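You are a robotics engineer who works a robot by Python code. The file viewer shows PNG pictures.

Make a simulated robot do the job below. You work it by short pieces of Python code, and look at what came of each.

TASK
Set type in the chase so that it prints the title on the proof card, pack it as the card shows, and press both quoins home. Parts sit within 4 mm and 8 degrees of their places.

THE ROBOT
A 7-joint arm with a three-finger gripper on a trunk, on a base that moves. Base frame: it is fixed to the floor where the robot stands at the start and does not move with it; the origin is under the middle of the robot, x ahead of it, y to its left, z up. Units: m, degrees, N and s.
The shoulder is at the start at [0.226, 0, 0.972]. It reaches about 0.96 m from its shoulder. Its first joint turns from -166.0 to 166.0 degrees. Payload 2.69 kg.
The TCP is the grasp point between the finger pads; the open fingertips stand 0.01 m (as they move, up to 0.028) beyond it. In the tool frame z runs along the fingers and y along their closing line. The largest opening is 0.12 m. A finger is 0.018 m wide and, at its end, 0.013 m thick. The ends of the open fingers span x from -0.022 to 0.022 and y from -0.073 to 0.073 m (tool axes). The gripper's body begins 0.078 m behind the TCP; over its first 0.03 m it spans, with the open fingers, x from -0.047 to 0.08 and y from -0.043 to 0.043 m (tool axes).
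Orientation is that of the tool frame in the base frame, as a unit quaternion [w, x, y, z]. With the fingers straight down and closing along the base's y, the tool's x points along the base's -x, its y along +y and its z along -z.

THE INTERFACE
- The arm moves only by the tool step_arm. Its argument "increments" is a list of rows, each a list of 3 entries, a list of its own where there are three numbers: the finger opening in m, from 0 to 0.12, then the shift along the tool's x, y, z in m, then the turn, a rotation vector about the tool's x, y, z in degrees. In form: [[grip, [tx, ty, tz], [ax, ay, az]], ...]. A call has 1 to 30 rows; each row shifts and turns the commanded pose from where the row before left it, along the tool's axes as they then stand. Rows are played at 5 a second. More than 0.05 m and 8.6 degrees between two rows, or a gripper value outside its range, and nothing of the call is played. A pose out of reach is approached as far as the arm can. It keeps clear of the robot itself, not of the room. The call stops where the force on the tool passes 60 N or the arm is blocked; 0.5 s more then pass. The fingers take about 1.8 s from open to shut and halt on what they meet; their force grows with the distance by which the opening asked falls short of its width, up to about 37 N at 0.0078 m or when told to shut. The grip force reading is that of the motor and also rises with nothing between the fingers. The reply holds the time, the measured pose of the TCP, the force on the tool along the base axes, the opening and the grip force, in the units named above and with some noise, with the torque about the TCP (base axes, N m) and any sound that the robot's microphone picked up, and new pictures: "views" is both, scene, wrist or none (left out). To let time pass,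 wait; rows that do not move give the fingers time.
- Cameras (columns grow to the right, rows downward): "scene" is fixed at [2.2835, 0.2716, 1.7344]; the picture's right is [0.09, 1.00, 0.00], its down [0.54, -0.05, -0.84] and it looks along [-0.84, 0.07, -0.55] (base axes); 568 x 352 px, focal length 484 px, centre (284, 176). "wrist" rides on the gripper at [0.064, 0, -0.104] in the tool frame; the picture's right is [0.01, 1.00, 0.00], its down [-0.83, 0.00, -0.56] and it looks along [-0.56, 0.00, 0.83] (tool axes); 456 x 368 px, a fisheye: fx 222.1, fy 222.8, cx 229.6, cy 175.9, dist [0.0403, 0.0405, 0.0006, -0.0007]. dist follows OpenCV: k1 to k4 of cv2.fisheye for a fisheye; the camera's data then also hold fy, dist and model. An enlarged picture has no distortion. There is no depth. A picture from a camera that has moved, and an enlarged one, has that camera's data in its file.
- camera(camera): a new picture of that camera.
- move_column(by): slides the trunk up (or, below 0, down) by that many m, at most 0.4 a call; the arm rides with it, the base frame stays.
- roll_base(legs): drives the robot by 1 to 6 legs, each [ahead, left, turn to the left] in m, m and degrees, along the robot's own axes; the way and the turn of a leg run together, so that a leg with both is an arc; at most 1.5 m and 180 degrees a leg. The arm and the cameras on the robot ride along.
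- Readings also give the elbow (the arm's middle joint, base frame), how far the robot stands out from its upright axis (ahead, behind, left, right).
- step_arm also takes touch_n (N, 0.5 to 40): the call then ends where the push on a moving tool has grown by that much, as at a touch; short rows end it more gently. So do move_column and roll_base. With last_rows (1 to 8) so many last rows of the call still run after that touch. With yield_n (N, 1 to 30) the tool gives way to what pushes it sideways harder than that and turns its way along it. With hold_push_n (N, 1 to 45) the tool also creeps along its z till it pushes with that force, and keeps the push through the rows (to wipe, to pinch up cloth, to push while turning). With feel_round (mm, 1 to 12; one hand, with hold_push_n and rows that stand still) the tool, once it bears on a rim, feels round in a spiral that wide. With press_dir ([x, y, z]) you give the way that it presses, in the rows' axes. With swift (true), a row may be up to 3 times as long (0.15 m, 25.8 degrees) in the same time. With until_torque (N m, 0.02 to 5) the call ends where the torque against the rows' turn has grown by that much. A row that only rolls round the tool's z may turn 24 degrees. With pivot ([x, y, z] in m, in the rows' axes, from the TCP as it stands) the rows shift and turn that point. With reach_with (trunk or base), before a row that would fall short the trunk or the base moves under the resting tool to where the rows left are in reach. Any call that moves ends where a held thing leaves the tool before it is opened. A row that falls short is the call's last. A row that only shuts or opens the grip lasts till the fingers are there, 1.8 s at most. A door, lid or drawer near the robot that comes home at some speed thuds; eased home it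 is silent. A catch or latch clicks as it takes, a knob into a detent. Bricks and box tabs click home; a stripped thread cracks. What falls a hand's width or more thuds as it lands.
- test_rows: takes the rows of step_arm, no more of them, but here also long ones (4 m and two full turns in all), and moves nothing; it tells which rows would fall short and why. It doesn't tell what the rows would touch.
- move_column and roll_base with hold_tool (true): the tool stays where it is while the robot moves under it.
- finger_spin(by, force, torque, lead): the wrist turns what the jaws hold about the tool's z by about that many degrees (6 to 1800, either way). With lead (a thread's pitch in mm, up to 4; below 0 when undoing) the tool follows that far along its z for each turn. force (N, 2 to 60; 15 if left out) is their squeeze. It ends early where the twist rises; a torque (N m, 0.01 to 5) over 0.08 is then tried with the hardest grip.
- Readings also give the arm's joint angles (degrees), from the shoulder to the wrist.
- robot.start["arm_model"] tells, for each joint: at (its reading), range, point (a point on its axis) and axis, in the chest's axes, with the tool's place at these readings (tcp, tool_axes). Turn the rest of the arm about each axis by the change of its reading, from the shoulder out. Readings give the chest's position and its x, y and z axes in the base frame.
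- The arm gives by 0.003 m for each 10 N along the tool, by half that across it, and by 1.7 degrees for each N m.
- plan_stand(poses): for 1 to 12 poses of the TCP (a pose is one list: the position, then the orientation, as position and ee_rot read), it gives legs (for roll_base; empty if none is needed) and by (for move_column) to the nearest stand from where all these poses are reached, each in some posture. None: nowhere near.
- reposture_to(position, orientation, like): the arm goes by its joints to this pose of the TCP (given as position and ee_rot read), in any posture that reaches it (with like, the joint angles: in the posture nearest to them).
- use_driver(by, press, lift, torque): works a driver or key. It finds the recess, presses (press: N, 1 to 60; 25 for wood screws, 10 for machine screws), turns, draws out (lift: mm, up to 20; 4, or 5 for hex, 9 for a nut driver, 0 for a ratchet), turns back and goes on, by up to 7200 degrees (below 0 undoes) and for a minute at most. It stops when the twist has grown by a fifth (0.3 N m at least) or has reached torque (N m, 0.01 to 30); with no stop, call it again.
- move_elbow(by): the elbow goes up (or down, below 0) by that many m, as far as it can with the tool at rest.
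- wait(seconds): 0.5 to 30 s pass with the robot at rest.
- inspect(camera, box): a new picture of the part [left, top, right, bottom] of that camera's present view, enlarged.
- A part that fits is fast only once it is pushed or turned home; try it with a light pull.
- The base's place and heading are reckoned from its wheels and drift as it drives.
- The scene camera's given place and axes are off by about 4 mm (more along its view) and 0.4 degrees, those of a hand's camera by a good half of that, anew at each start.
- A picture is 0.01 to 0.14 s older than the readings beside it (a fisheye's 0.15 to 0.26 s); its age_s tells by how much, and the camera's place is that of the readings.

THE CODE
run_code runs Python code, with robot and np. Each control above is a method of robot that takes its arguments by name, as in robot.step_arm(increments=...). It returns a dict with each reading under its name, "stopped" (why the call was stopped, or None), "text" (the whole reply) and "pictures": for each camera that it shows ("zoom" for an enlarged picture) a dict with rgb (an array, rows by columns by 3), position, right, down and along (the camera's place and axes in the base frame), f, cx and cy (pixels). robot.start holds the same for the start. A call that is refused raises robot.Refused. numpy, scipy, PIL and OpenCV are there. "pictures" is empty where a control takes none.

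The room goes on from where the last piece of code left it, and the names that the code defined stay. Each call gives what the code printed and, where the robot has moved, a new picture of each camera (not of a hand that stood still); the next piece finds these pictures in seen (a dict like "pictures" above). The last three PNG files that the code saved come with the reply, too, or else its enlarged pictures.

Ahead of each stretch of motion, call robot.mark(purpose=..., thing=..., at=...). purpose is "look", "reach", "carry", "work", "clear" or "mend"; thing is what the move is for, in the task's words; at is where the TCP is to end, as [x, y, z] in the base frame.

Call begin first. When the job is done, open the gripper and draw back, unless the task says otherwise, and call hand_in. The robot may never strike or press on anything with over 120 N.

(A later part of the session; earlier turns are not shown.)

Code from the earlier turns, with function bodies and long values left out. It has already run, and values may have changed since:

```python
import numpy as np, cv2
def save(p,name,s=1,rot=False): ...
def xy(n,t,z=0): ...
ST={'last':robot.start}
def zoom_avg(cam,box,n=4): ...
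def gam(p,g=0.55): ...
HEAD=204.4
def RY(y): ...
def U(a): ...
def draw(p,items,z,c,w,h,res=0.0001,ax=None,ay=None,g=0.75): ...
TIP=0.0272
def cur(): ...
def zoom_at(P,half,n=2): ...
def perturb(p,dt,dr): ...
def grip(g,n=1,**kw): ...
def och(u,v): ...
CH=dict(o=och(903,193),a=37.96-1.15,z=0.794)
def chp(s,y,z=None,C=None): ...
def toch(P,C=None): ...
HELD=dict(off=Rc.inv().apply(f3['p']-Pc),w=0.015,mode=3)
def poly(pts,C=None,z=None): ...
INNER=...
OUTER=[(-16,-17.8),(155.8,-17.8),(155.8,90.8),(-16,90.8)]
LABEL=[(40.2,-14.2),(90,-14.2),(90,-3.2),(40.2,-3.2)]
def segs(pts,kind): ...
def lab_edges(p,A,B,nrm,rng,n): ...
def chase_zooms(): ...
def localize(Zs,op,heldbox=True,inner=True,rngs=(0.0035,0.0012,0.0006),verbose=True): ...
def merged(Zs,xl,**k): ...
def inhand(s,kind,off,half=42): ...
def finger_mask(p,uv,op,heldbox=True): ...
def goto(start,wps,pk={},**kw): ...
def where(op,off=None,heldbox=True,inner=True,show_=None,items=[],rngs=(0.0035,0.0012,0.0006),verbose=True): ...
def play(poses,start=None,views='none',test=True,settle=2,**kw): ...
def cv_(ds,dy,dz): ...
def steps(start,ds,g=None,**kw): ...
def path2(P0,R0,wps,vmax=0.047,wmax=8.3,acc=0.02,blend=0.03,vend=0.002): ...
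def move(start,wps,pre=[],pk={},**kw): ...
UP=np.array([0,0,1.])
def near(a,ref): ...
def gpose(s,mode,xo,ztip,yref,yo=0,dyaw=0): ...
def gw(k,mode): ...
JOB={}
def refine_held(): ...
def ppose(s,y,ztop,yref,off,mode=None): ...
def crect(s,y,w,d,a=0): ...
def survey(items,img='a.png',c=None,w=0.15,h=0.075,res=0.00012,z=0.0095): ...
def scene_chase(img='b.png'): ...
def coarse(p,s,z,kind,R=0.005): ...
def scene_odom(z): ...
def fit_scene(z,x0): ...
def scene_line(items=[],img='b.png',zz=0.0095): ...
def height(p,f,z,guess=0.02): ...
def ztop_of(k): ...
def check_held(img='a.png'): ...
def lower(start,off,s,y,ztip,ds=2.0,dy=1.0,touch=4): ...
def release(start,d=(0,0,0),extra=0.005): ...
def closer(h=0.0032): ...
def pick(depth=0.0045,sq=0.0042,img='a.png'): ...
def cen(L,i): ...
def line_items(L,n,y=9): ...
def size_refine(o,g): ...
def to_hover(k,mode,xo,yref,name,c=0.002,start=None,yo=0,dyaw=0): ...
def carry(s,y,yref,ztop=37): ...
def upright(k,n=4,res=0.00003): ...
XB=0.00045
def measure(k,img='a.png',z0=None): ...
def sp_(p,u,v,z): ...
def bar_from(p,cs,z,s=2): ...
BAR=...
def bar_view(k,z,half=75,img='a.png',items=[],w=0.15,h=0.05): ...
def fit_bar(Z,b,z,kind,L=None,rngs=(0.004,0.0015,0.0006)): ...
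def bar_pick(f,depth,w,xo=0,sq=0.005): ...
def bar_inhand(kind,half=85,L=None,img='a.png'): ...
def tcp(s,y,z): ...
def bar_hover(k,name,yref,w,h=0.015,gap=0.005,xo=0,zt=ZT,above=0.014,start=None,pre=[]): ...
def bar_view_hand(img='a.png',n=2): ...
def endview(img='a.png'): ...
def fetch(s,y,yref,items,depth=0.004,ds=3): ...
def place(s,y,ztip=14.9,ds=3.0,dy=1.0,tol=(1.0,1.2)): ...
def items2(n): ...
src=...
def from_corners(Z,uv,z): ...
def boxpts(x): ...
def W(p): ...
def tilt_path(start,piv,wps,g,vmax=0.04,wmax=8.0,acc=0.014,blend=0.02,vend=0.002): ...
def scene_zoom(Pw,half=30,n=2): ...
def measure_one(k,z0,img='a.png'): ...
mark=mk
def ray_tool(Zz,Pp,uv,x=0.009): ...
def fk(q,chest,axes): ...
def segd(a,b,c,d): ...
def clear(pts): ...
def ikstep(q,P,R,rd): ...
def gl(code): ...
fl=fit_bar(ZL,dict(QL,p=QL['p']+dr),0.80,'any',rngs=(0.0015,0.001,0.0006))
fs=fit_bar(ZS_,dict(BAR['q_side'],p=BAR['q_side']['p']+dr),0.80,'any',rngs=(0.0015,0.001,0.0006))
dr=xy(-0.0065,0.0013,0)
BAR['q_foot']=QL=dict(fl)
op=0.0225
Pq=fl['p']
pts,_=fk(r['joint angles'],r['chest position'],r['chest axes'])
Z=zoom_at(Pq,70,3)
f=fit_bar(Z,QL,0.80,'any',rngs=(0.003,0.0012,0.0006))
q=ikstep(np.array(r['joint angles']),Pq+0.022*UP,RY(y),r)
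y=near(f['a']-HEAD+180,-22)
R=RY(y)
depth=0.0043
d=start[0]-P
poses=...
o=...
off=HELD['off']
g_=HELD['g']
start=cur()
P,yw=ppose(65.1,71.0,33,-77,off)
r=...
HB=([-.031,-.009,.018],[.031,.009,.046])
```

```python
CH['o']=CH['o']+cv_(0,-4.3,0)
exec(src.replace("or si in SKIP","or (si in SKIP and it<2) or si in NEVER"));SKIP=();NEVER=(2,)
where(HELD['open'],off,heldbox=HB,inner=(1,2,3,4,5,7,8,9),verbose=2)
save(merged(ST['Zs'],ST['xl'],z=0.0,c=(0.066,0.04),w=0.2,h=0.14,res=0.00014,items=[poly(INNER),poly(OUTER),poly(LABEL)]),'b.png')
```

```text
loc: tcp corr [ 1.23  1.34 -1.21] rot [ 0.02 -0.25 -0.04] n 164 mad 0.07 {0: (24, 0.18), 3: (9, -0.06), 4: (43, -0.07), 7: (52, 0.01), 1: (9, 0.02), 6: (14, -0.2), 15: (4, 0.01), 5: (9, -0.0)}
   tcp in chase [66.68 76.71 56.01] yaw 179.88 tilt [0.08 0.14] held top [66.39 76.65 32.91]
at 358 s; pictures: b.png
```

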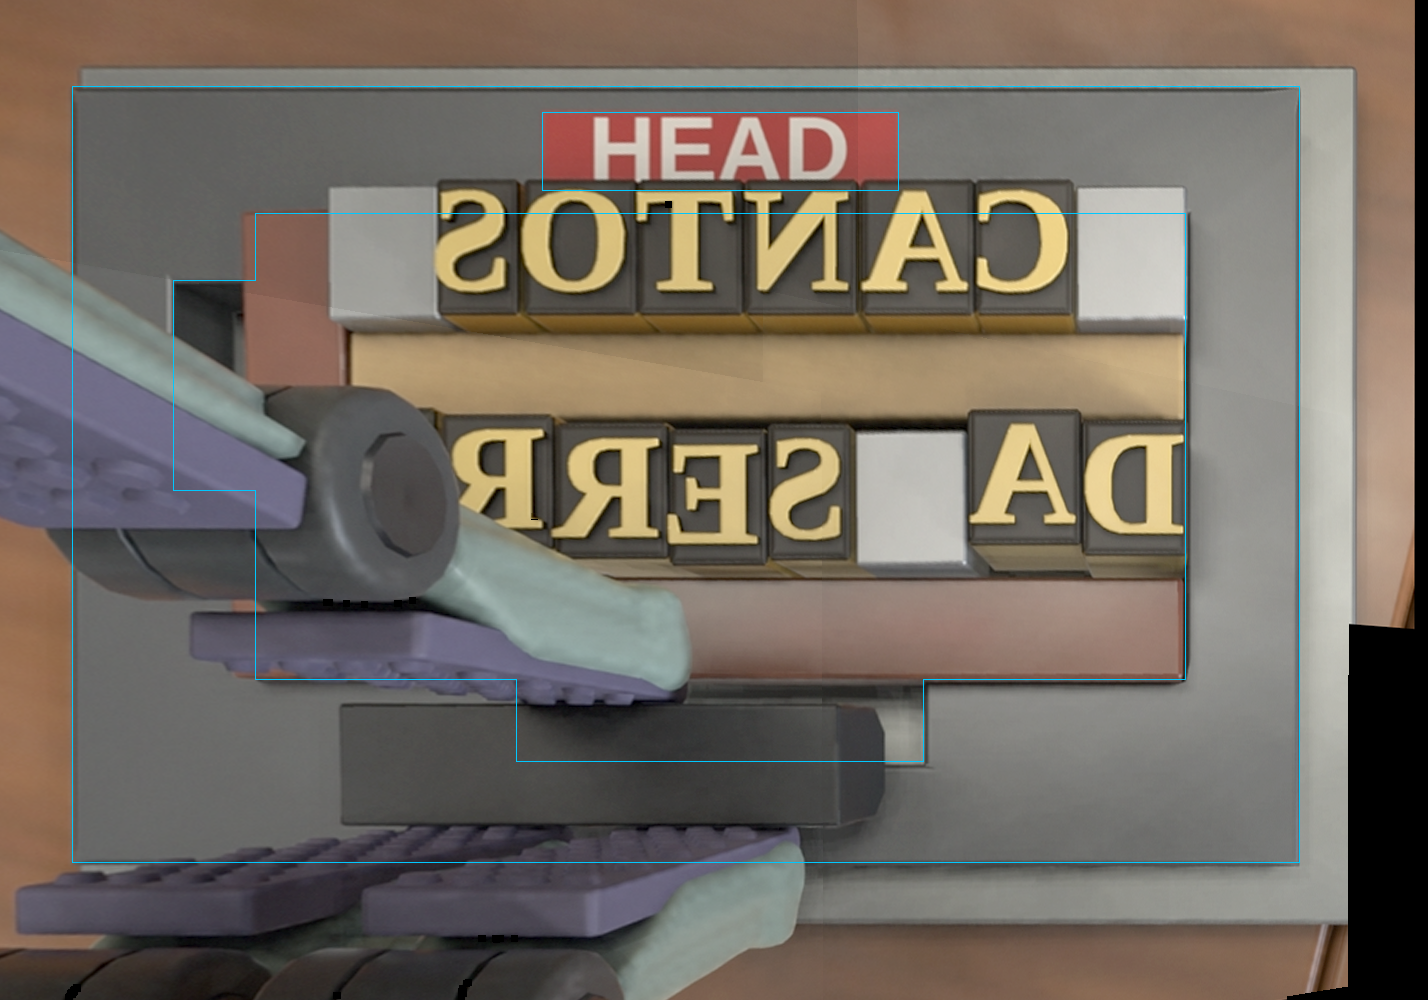

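```python
start=ST['loc'];P,yw=ppose(65.0,71.2,22.9,-77,off);R=RY(yw);d=start[0]-P
poses=[(P+np.r_[d[:2]*a_,d[2]*b_],R,g_) for a_,b_ in((0.55,0.92),(0.1,0.72),(0,0.45),(0,0.2),(0,0.04),(0,0))]
r=play(poses,start=start,settle=2,touch_n=3.5);ST['yaw']=yw
where(HELD['open'],off,heldbox=HB,inner=(1,2,3,4,5,7,8,9),verbose=2)
def local_view(s,y,z=0,w=0.03,h=0.03,half=32,items=[],n=3,res=0.00004,g=0.6):
    xl=ST['xl'];Zz=perturb(zoom_at(chp(s*1e-3,y*1e-3,CH['z']+z*1e-3),half,n),xl[:3],xl[3:])
    return draw(Zz,items+[poly(INNER)],CH['z']+z*1e-3,chp(s*1e-3,y*1e-3),w,h,res,ax=(chp(0,0)-chp(0.001,0))*1e3,ay=(chp(0,0.001)-chp(0,0))*1e3,g=g),Zz
im,Zn=local_view(38,71);save(im,'a.png')
```

```text
t359.9 stop None ntz [ 1.1416 -0.1789  0.8418] yaw -77.53 F [0.1, -0.1, -1.2] open 0.0141 gf 23.0 ['mean force: [0.14, -0.32, -1.26]']
    q [-110.6, 94.0, 83.7, 129.9, -97.2, -92.1, 56.3] elb [ 1.49 -0.28  1.06] rows 8
loc: tcp corr [ 1.78  0.86 -0.41] rot [ 0.18 -0.03  0.01] n 153 mad 0.05 {0: (24, 0.25), 3: (9, -0.05), 4: (43, -0.05), 7: (50, -0.01), 1: (9, -0.05), 6: (9, 0.08), 5: (9, 0.0)}
   tcp in chase [65.19 70.88 45.62] yaw -179.93 tilt [-0.18  0.28] held top [65.   70.86 22.52]
at 360 s; pictures: scene, wrist, a.png
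```

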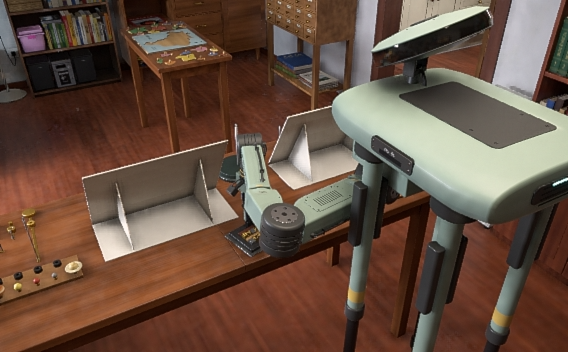

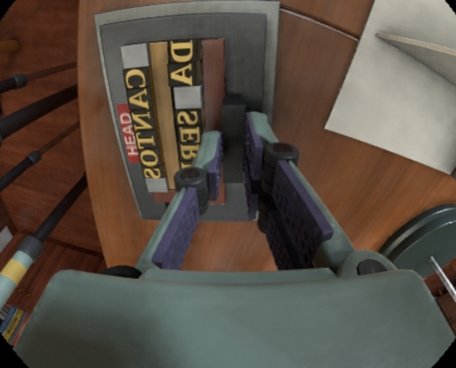

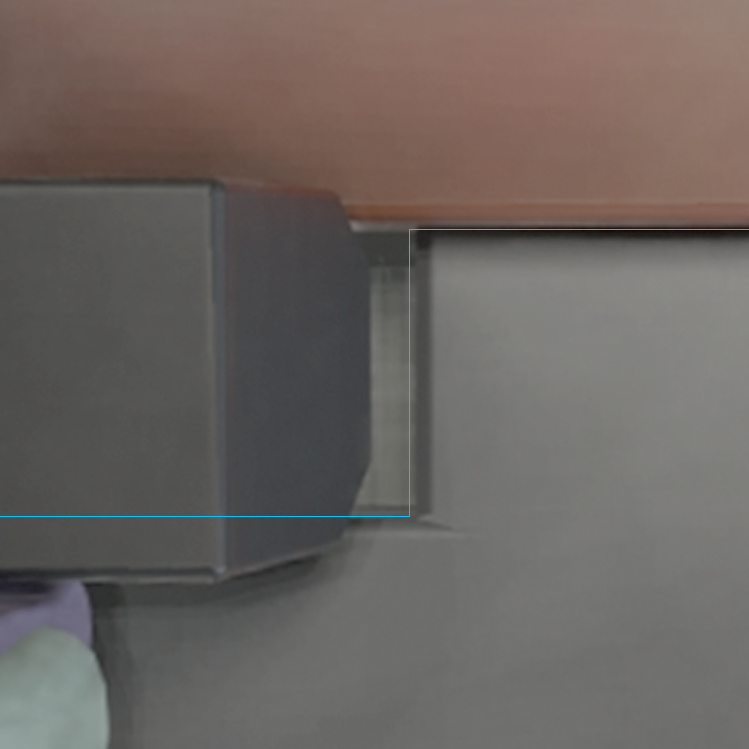

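```python
start=ST['loc'];P0=start[0];R=RY(yw)
seq=[(-0.5,-0.2,-1.2),(-0.55,-0.7,-3.0),(-0.55,-1.2,-5.0),(-0.55,-1.35,-7.0),(-0.55,-1.35,-9.0),(-0.55,-1.35,-10.6)]
mark('work','long quoin',P0+cv_(*seq[-1]))
r=play([(P0+cv_(*s_),R,g_) for s_ in seq],start=start,settle=2,touch_n=12)
print(r['text'])
where(HELD['open'],off,heldbox=HB,inner=(1,2,3,4,5,7,8,9))
im,Zn=local_view(38,71);save(im,'a.png')
survey(items2(8)[1:],'b.png',z=0.01,c=(0.068,0.04),h=0.1)
```

```text
t361.7 stop None ntz [ 1.1414 -0.1775  0.8349] yaw -77.75 F [-4.5, 1.1, 7.8] open 0.0141 gf 23.1 ['mean force: [-3.63, 1.24, 8.33]']
    q [-110.6, 93.8, 84.7, 130.8, -95.5, -91.7, 55.7] elb [ 1.49 -0.28  1.06] rows 8
time_s: 361.7
position: [1.1141, 0.3084, 0.8353]
ee_rot: [0.005, 0.894, -0.449, 0.005]
wrist_force: [-4.5, 1.1, 7.8]
mean force: [-3.63, 1.24, 8.33]
ft_torque: [-0.15, -0.01, -0.03]
opening: 0.0141
grasp_force: 23.1
joint angles: [-110.6, 93.8, 84.7, 130.8, -95.5, -91.7, 55.7]
elbow: [1.4725, 0.3613, 1.057]
joints allow a turn about the tool's z of: [110.0, -230.0]
trunk travel left (down, up): [-0.607, 0.006]
robot x, y, heading: [1.4604, 0.7343, -157.0]
stands out: [0.529, 0.306, 0.413, 0.306]
chest position: [1.3435, 0.6854, 1.03]
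chest axes: [[-0.9225, -0.3861, 0.0002], [0.3861, -0.9225, 0.0004], [0.0001, 0.0004, 1.0]]
loc: tcp corr [ 1.04 -0.17  0.48] rot [0.19 0.04 0.04] n 157 mad 0.05 
   tcp in chase [65.84 69.74 39.63] yaw 179.88 tilt [ 0.17 -0.73] held top [65.25 69.86 16.54]
at 362 s; pictures: scene, wrist, a.png, b.png
```

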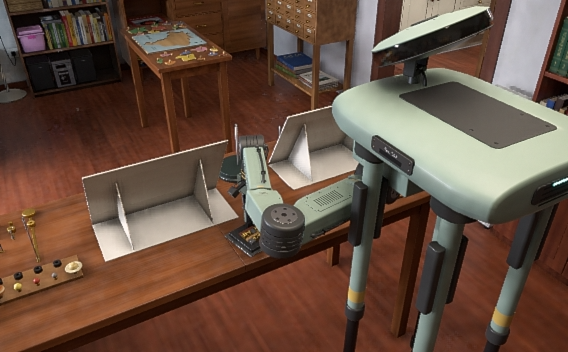

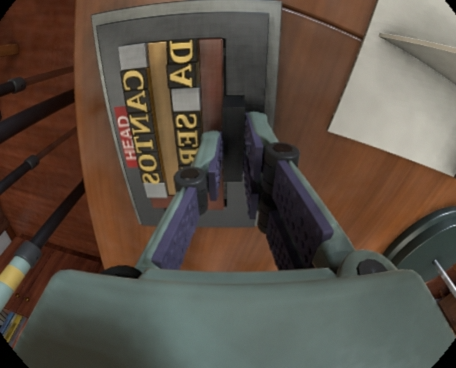

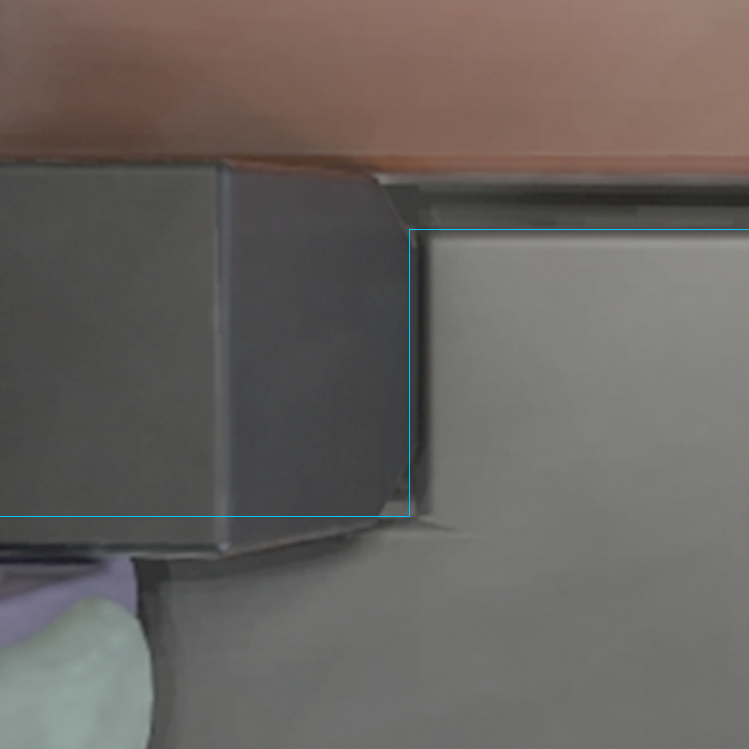

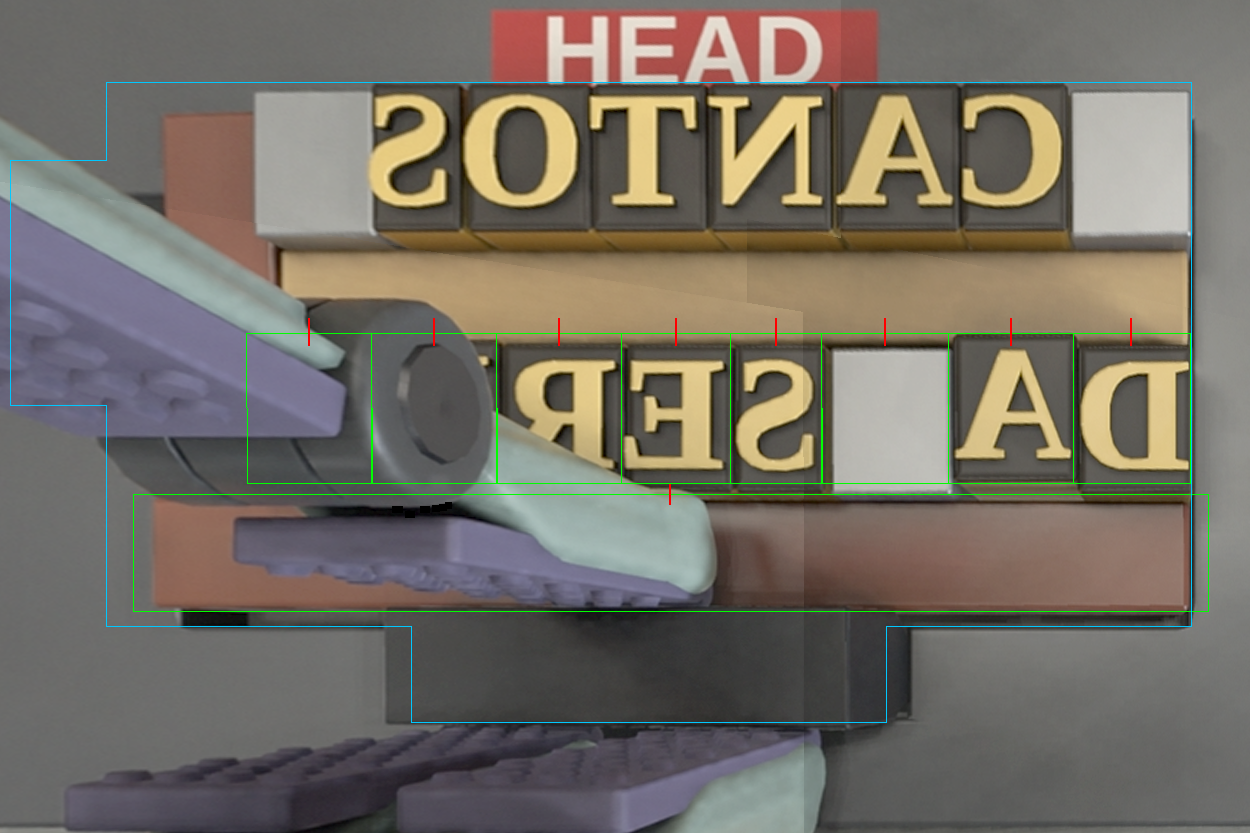

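```python
o3,da=bar_inhand('any',half=75,img='b.png')
save(gam(Zn,0.55),'a.png',2)
print(toch(Zn['position'])*1e3)
r=robot.wait(seconds=0.5) if False else None
save(scene_zoom(chp(0.065,0.07),22,3),'c.png',2)
```

```text
bar [ 1.1412 -0.178   0.8119] a 126.39 d 53.63 w 13.67 [20, 19, 5, 18] 0.07
   in hand [ 0.11  0.13 23.1 ] da -0.26
[  3.62810216  67.21515874 144.37030744]
at 362 s; pictures: b.png, a.png, c.png
```

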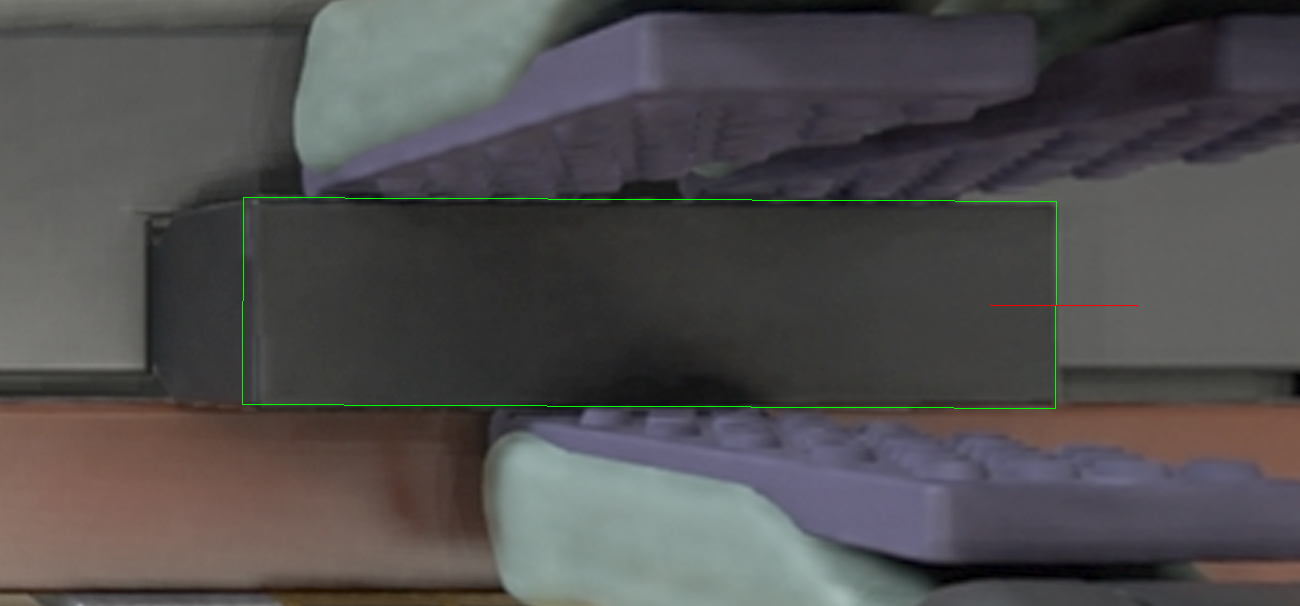

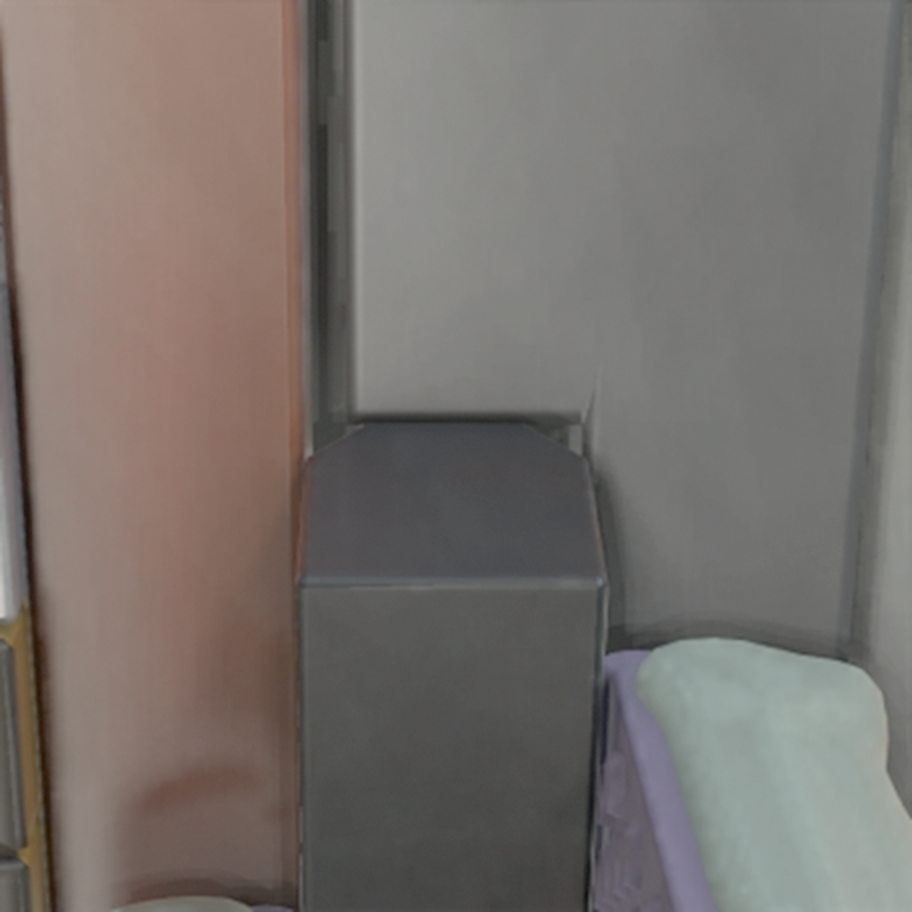

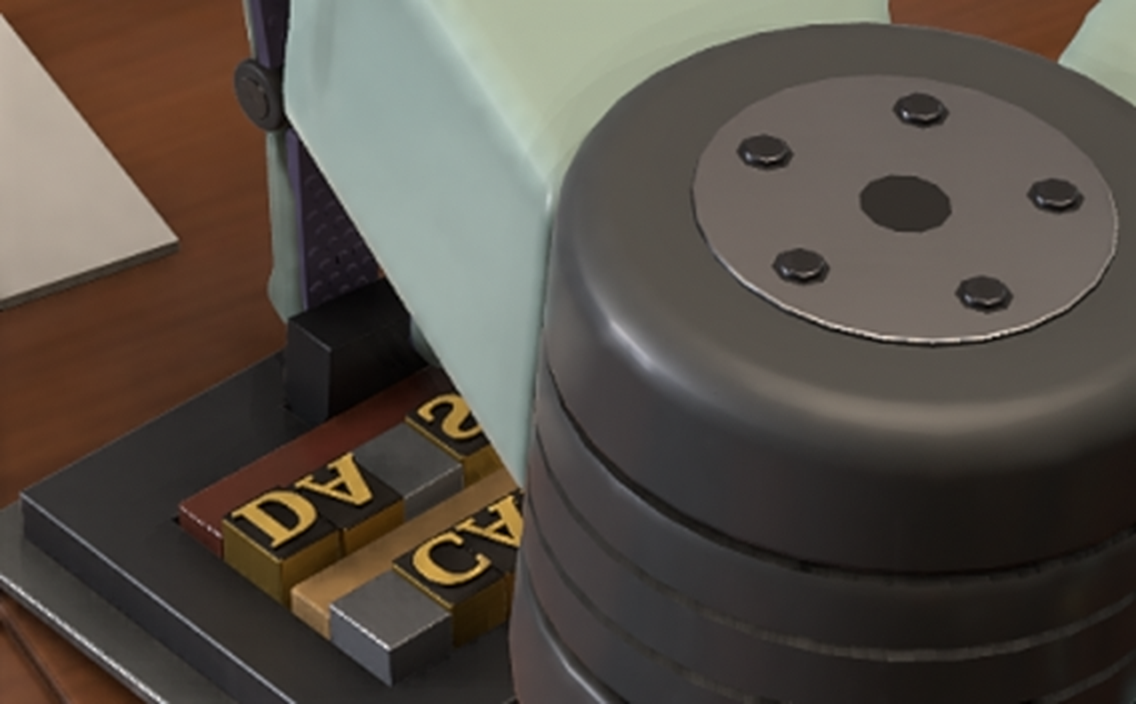

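```python
P0,R0=cur();R=R0;mark('mend','long quoin',P0+cv_(1,0,-2))
seq=[(0.6,0,2.2),(1.2,-0.1,3.0),(1.7,-0.2,3.0)]
r=play([(P0+cv_(*s_),R,g_) for s_ in seq],start=(P0,R0),settle=2)
print(r['ft_torque'])
where(HELD['open'],off,heldbox=HB,inner=(1,2,3,4,5,7,8,9))
im,Zn=local_view(38,71);save(gam(Zn,0.55),'a.png',2)
o3,da=bar_inhand('any',half=75,img='b.png')
```

```text
t362.8 stop None ntz [ 1.1415 -0.1776  0.835 ] yaw -77.62 F [0.1, -0.8, 2.8] open 0.0141 gf 22.7 ['mean force: [-0.78, -0.5, 2.88]']
    q [-110.4, 93.8, 84.7, 130.6, -95.6, -91.9, 55.5] elb [ 1.49 -0.28  1.06] rows 5
[-0.11, -0.02, -0.05]
loc: tcp corr [ 1.1  -0.17  0.04] rot [0.24 0.05 0.05] n 158 mad 0.05 
   tcp in chase [65.82 69.66 39.2 ] yaw -179.98 tilt [ 0.34 -0.54] held top [65.24 69.68 16.1 ]
bar [ 1.1414 -0.1778  0.8119] a 126.14 d 55.70 w 13.86 [0, 16, 0, 19] 0.17
   in hand [-0.18  0.03 23.09] da -0.64
at 363 s; pictures: scene, wrist, a.png, b.png
```

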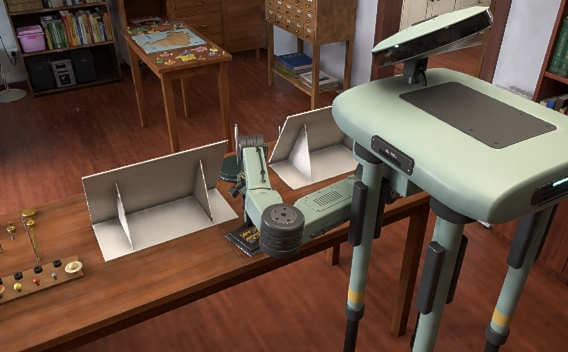

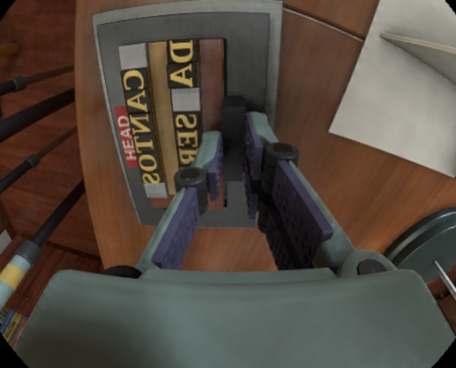

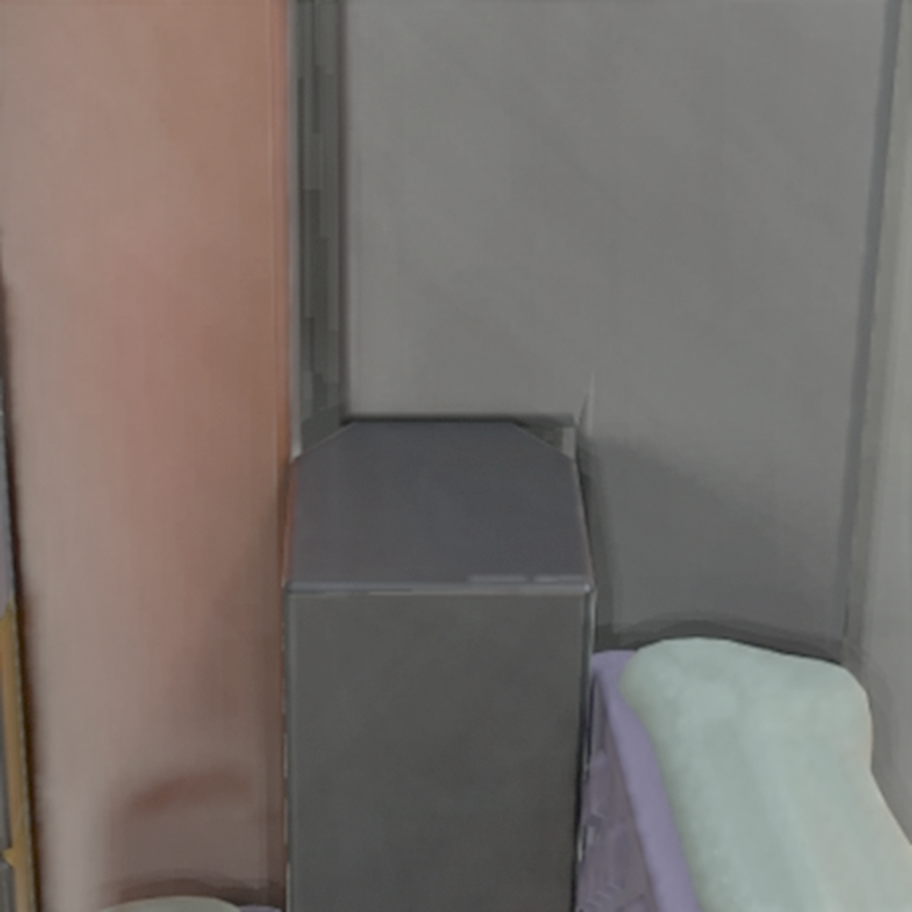

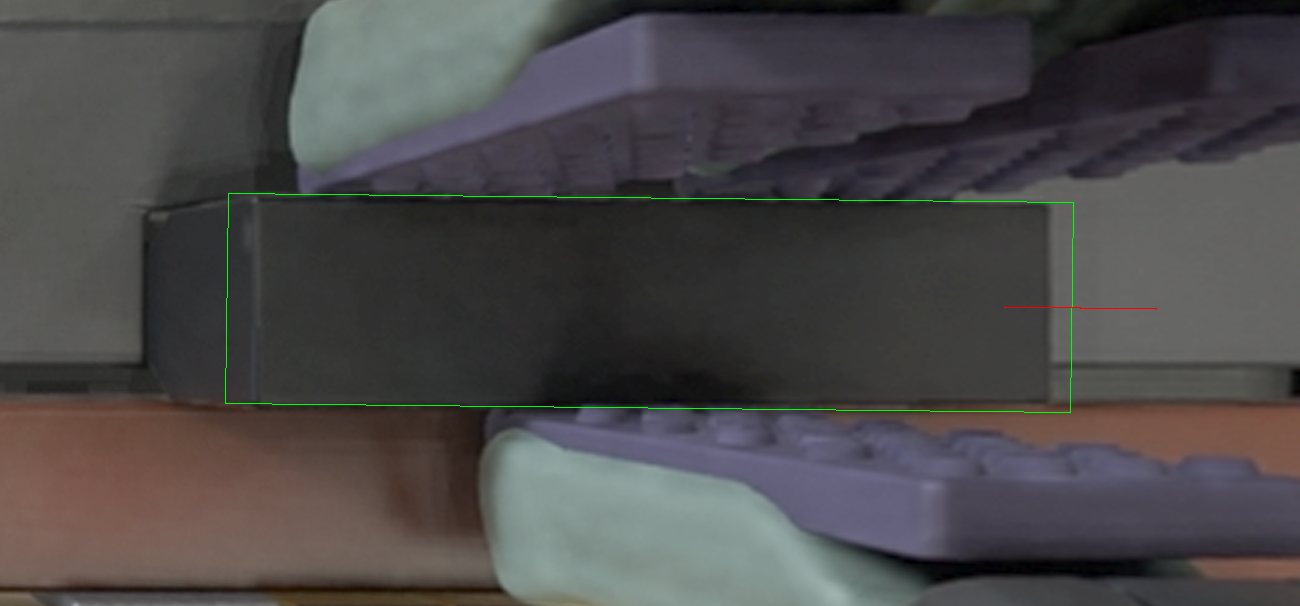

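```python
P0,R0=cur();R=R0;mark('mend','long quoin',P0+cv_(1,0,-2))
seq=[(0.5,0,1.3),(1.2,0,1.6),(1.6,0,1.3),(1.6,0,0.0)]
r=play([(P0+cv_(*s_),R,g_) for s_ in seq],start=(P0,R0),settle=2)
print(r['ft_torque'])
where(HELD['open'],off,heldbox=HB,inner=(1,2,3,4,5,7,8,9))
im,Zn=local_view(38,71);save(gam(Zn,0.55),'a.png',2)
o3,da=bar_inhand('any',half=75,img='b.png')
```

```text
t364.1 stop None ntz [ 1.1425 -0.1769  0.8344] yaw -77.39 F [2.4, -3.0, 1.0] open 0.0141 gf 22.2 ['mean force: [2.69, -3.44, 1.06]']
    q [-110.3, 93.8, 84.6, 130.9, -95.7, -92.0, 55.1] elb [ 1.49 -0.28  1.06] rows 6
[-0.08, -0.07, 0.0]
loc: tcp corr [2.15 0.39 0.59] rot [ 0.25 -0.02 -0.06] n 154 mad 0.05 
   tcp in chase [67.3  69.12 39.17] yaw -179.86 tilt [ 0.42 -0.5 ] held top [66.71 69.1  16.07]
bar [ 1.1427 -0.1785  0.8113] a 126.51 d 55.70 w 14.02 [19, 19, 0, 18] 0.14
   in hand [ 1.29  0.09 23.11] da -0.50
at 364 s; pictures: scene, wrist, a.png, b.png
```

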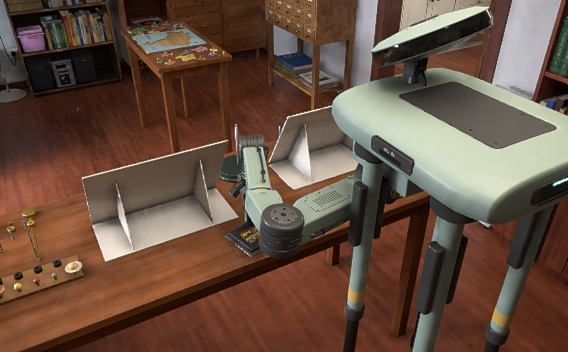

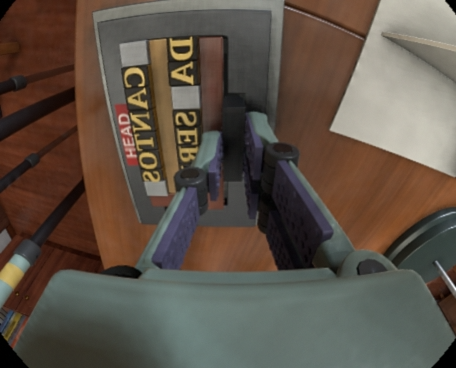

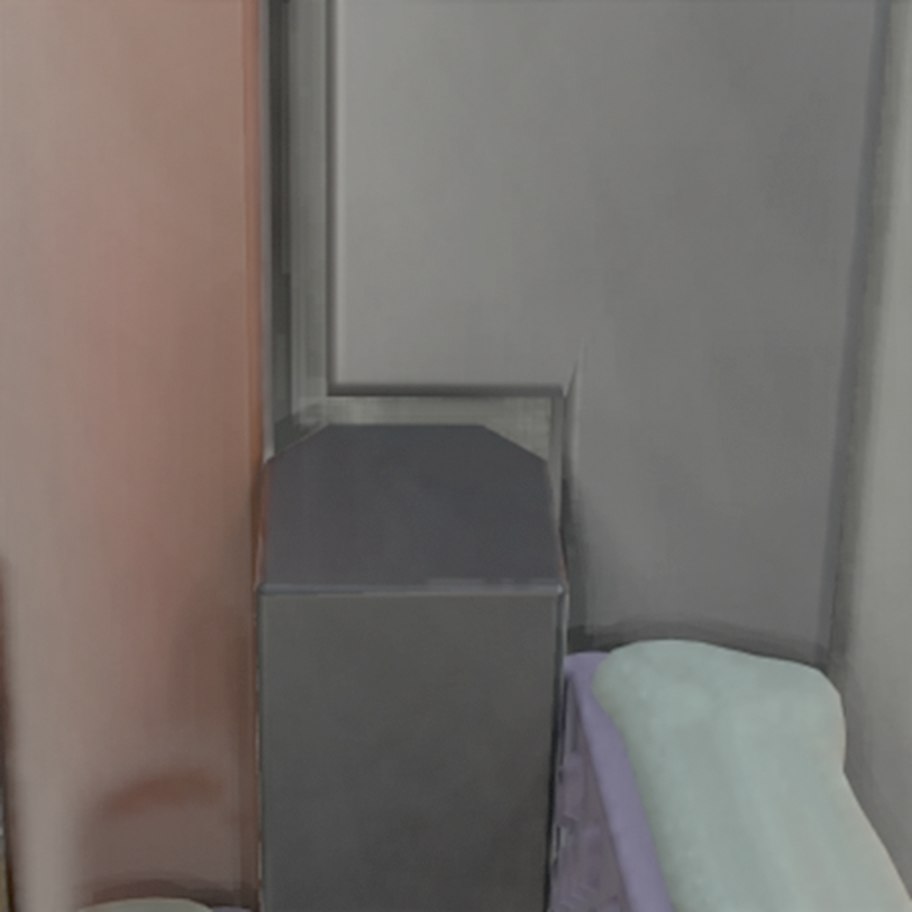

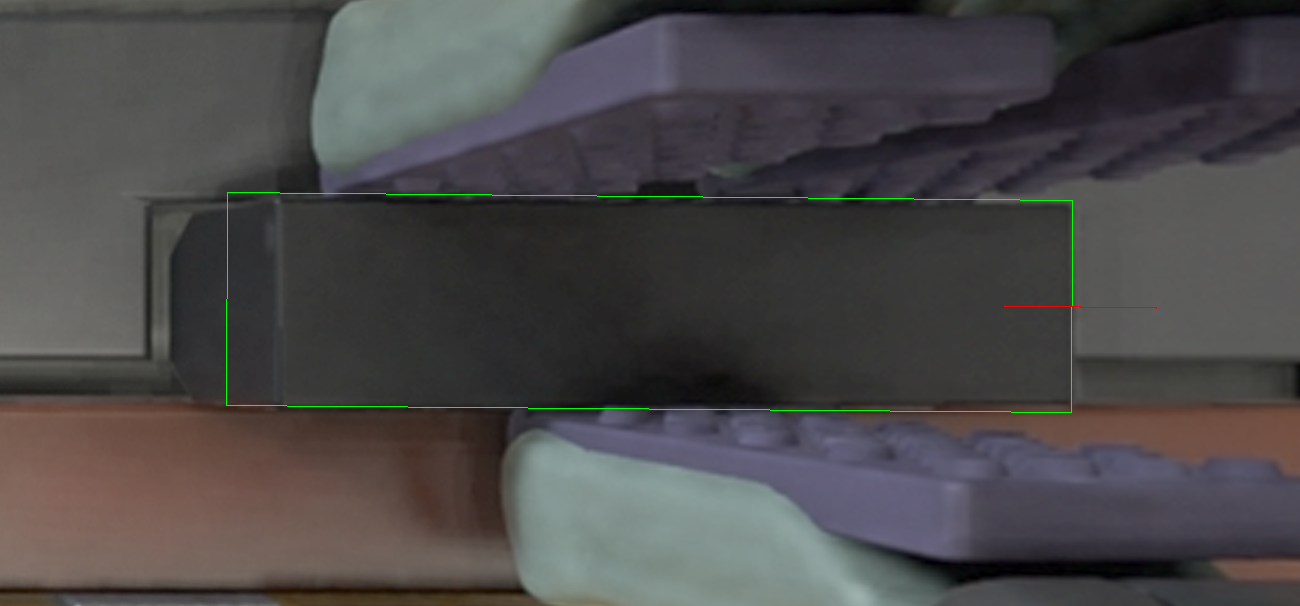

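```python
P0,R0=cur();R=R0;mark('work','long quoin',P0+cv_(-0.9,0,-3.8))
seq=[(-0.4,0.1,-1.3),(-0.8,0.2,-2.7),(-1.1,0.3,-3.7)]
r=play([(P0+cv_(*s_),R,g_) for s_ in seq],start=(P0,R0),settle=2,touch_n=12)
print(r['ft_torque'])
where(HELD['open'],off,heldbox=HB,inner=(1,2,3,4,5,7,8,9))
im,Zn=local_view(38,71);save(gam(Zn,0.55),'a.png',2)
o3,da=bar_inhand('any',half=75,img='b.png')
```

```text
t365.3 stop None ntz [ 1.1428 -0.1776  0.8308] yaw -77.66 F [0.3, -1.5, -0.6] open 0.0141 gf 22.5 ['mean force: [0.52, -0.84, -0.8]']
    q [-110.5, 93.3, 85.2, 130.8, -95.1, -91.7, 55.4] elb [ 1.49 -0.28  1.05] rows 5
[-0.01, 0.0, 0.03]
loc: tcp corr [ 2.22  0.5  -0.43] rot [ 0.2  -0.04  0.11] n 154 mad 0.04 
   tcp in chase [66.62 69.11 34.59] yaw -179.96 tilt [ 0.28 -0.27] held top [66.15 69.08 11.49]
bar [ 1.1427 -0.1773  0.8077] a 125.86 d 54.40 w 14.01 [0, 18, 3, 17] 0.15
   in hand [-0.51 -0.   23.09] da -0.88
at 365 s; pictures: scene, wrist, a.png, b.png
```

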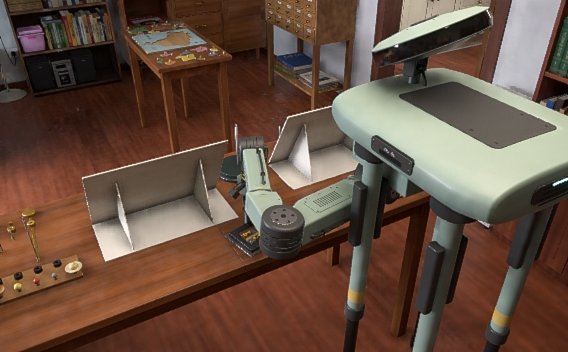

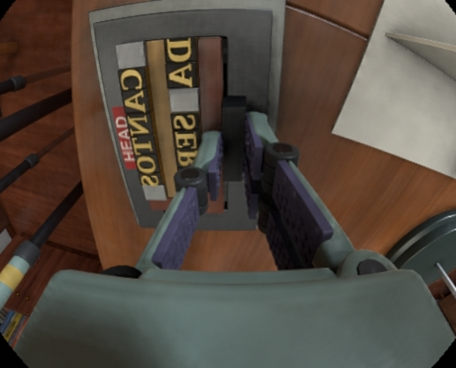

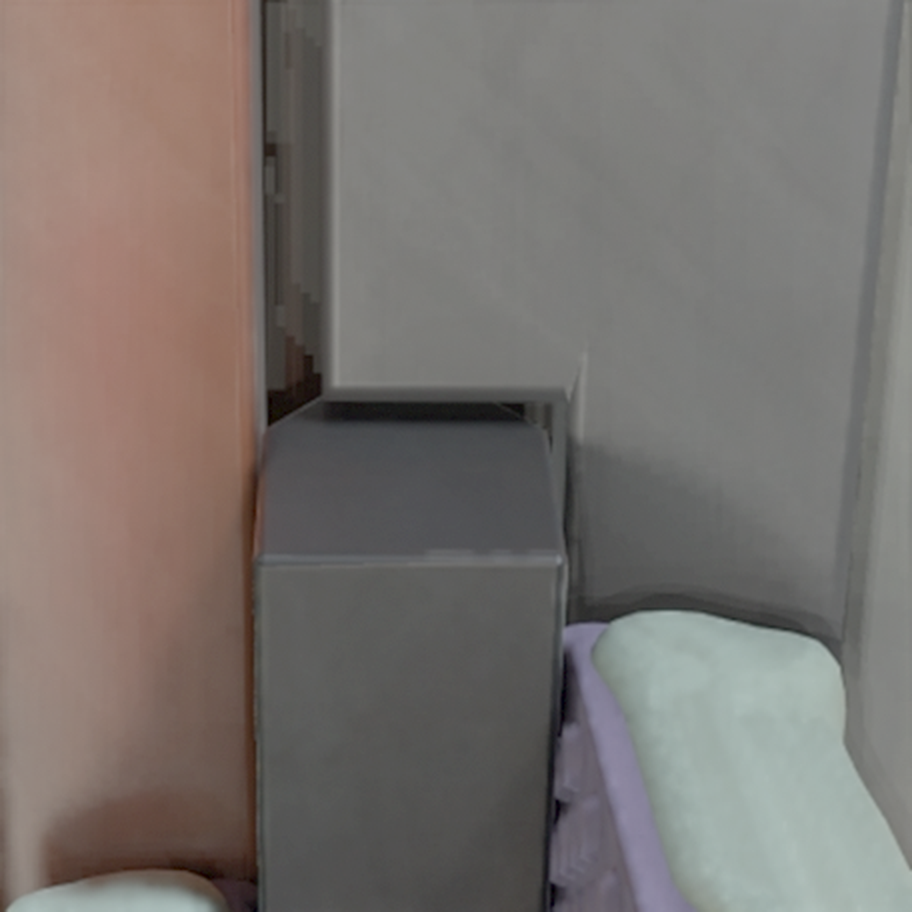

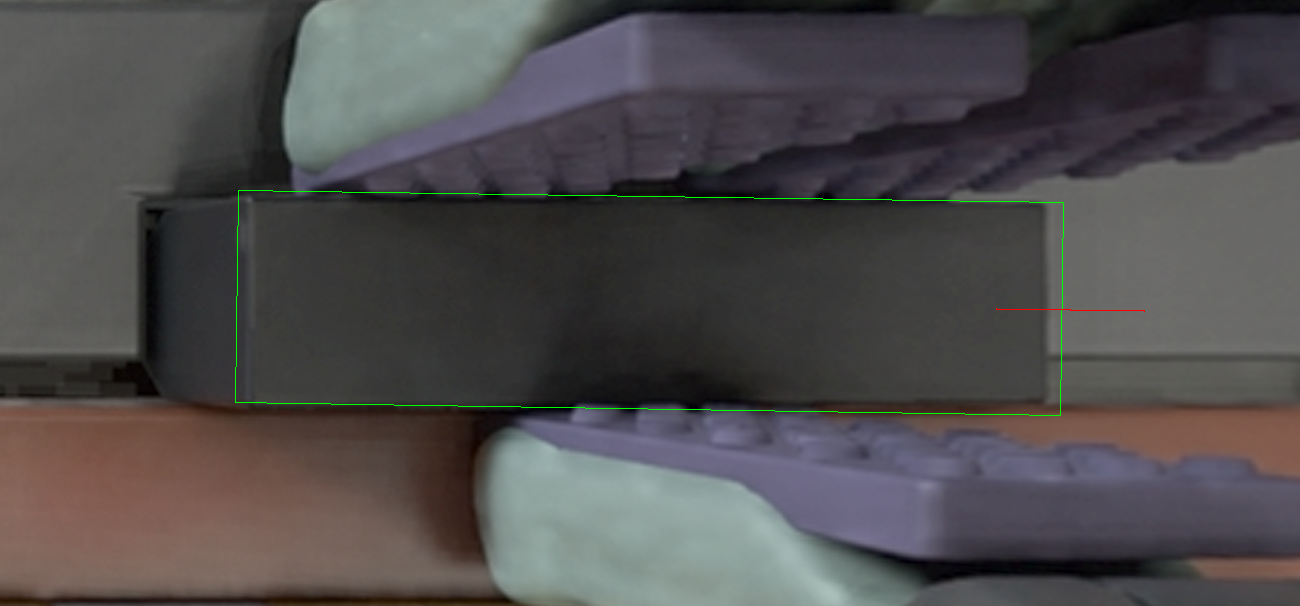

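```python
P0,R0=cur();mark('clear','long quoin',P0+cv_(0,0.8,10))
r=play([(P0+cv_(0,0.8,0),R0,0.0177)]*2,start=(P0,R0),settle=0,test=False)
print(r['text'])
where(0.0177,heldbox=HB,inner=(1,2,3,4,5,7,8,9))
im,Zn=local_view(38,71);save(gam(Zn,0.55),'a.png',2)
survey(items2(8)[1:],'b.png',z=0.01,c=(0.068,0.04),h=0.1)
save(scene_zoom(chp(0.065,0.07),22,3),'c.png',2)
```

```text
t366.1 stop None ntz [ 1.1412 -0.1779  0.8304] yaw -77.60 F [0.7, -0.3, -1.1] open 0.0174 gf 0.1 []
    q [-110.2, 93.3, 85.3, 130.5, -95.1, -91.7, 55.4] elb [ 1.49 -0.28  1.05] rows 2
time_s: 366.1
position: [1.1132, 0.3085, 0.831]
ee_rot: [0.002, 0.894, -0.447, 0.004]
wrist_force: [0.7, -0.3, -1.1]
ft_torque: [-0.02, 0.04, -0.04]
opening: 0.0174
grasp_force: 0.1
joint angles: [-110.2, 93.3, 85.3, 130.5, -95.1, -91.7, 55.4]
elbow: [1.4708, 0.3611, 1.054]
joints allow a turn about the tool's z of: [110.0, -230.0]
trunk travel left (down, up): [-0.607, 0.006]
robot x, y, heading: [1.4604, 0.7343, -157.0]
stands out: [0.531, 0.306, 0.413, 0.306]
chest position: [1.3435, 0.6851, 1.03]
chest axes: [[-0.9224, -0.3862, 0.0], [0.3862, -0.9224, 0.0], [0.0, 0.0, 1.0]]
loc: tcp corr [2.42 0.49 0.16] rot [0.13 0.1  0.05] n 158 mad 0.05 
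   tcp in chase [66.83 70.63 34.75] yaw -179.96 tilt [ 0.2  -0.44]
at 366 s; pictures: scene, wrist, a.png, b.png, c.png
```

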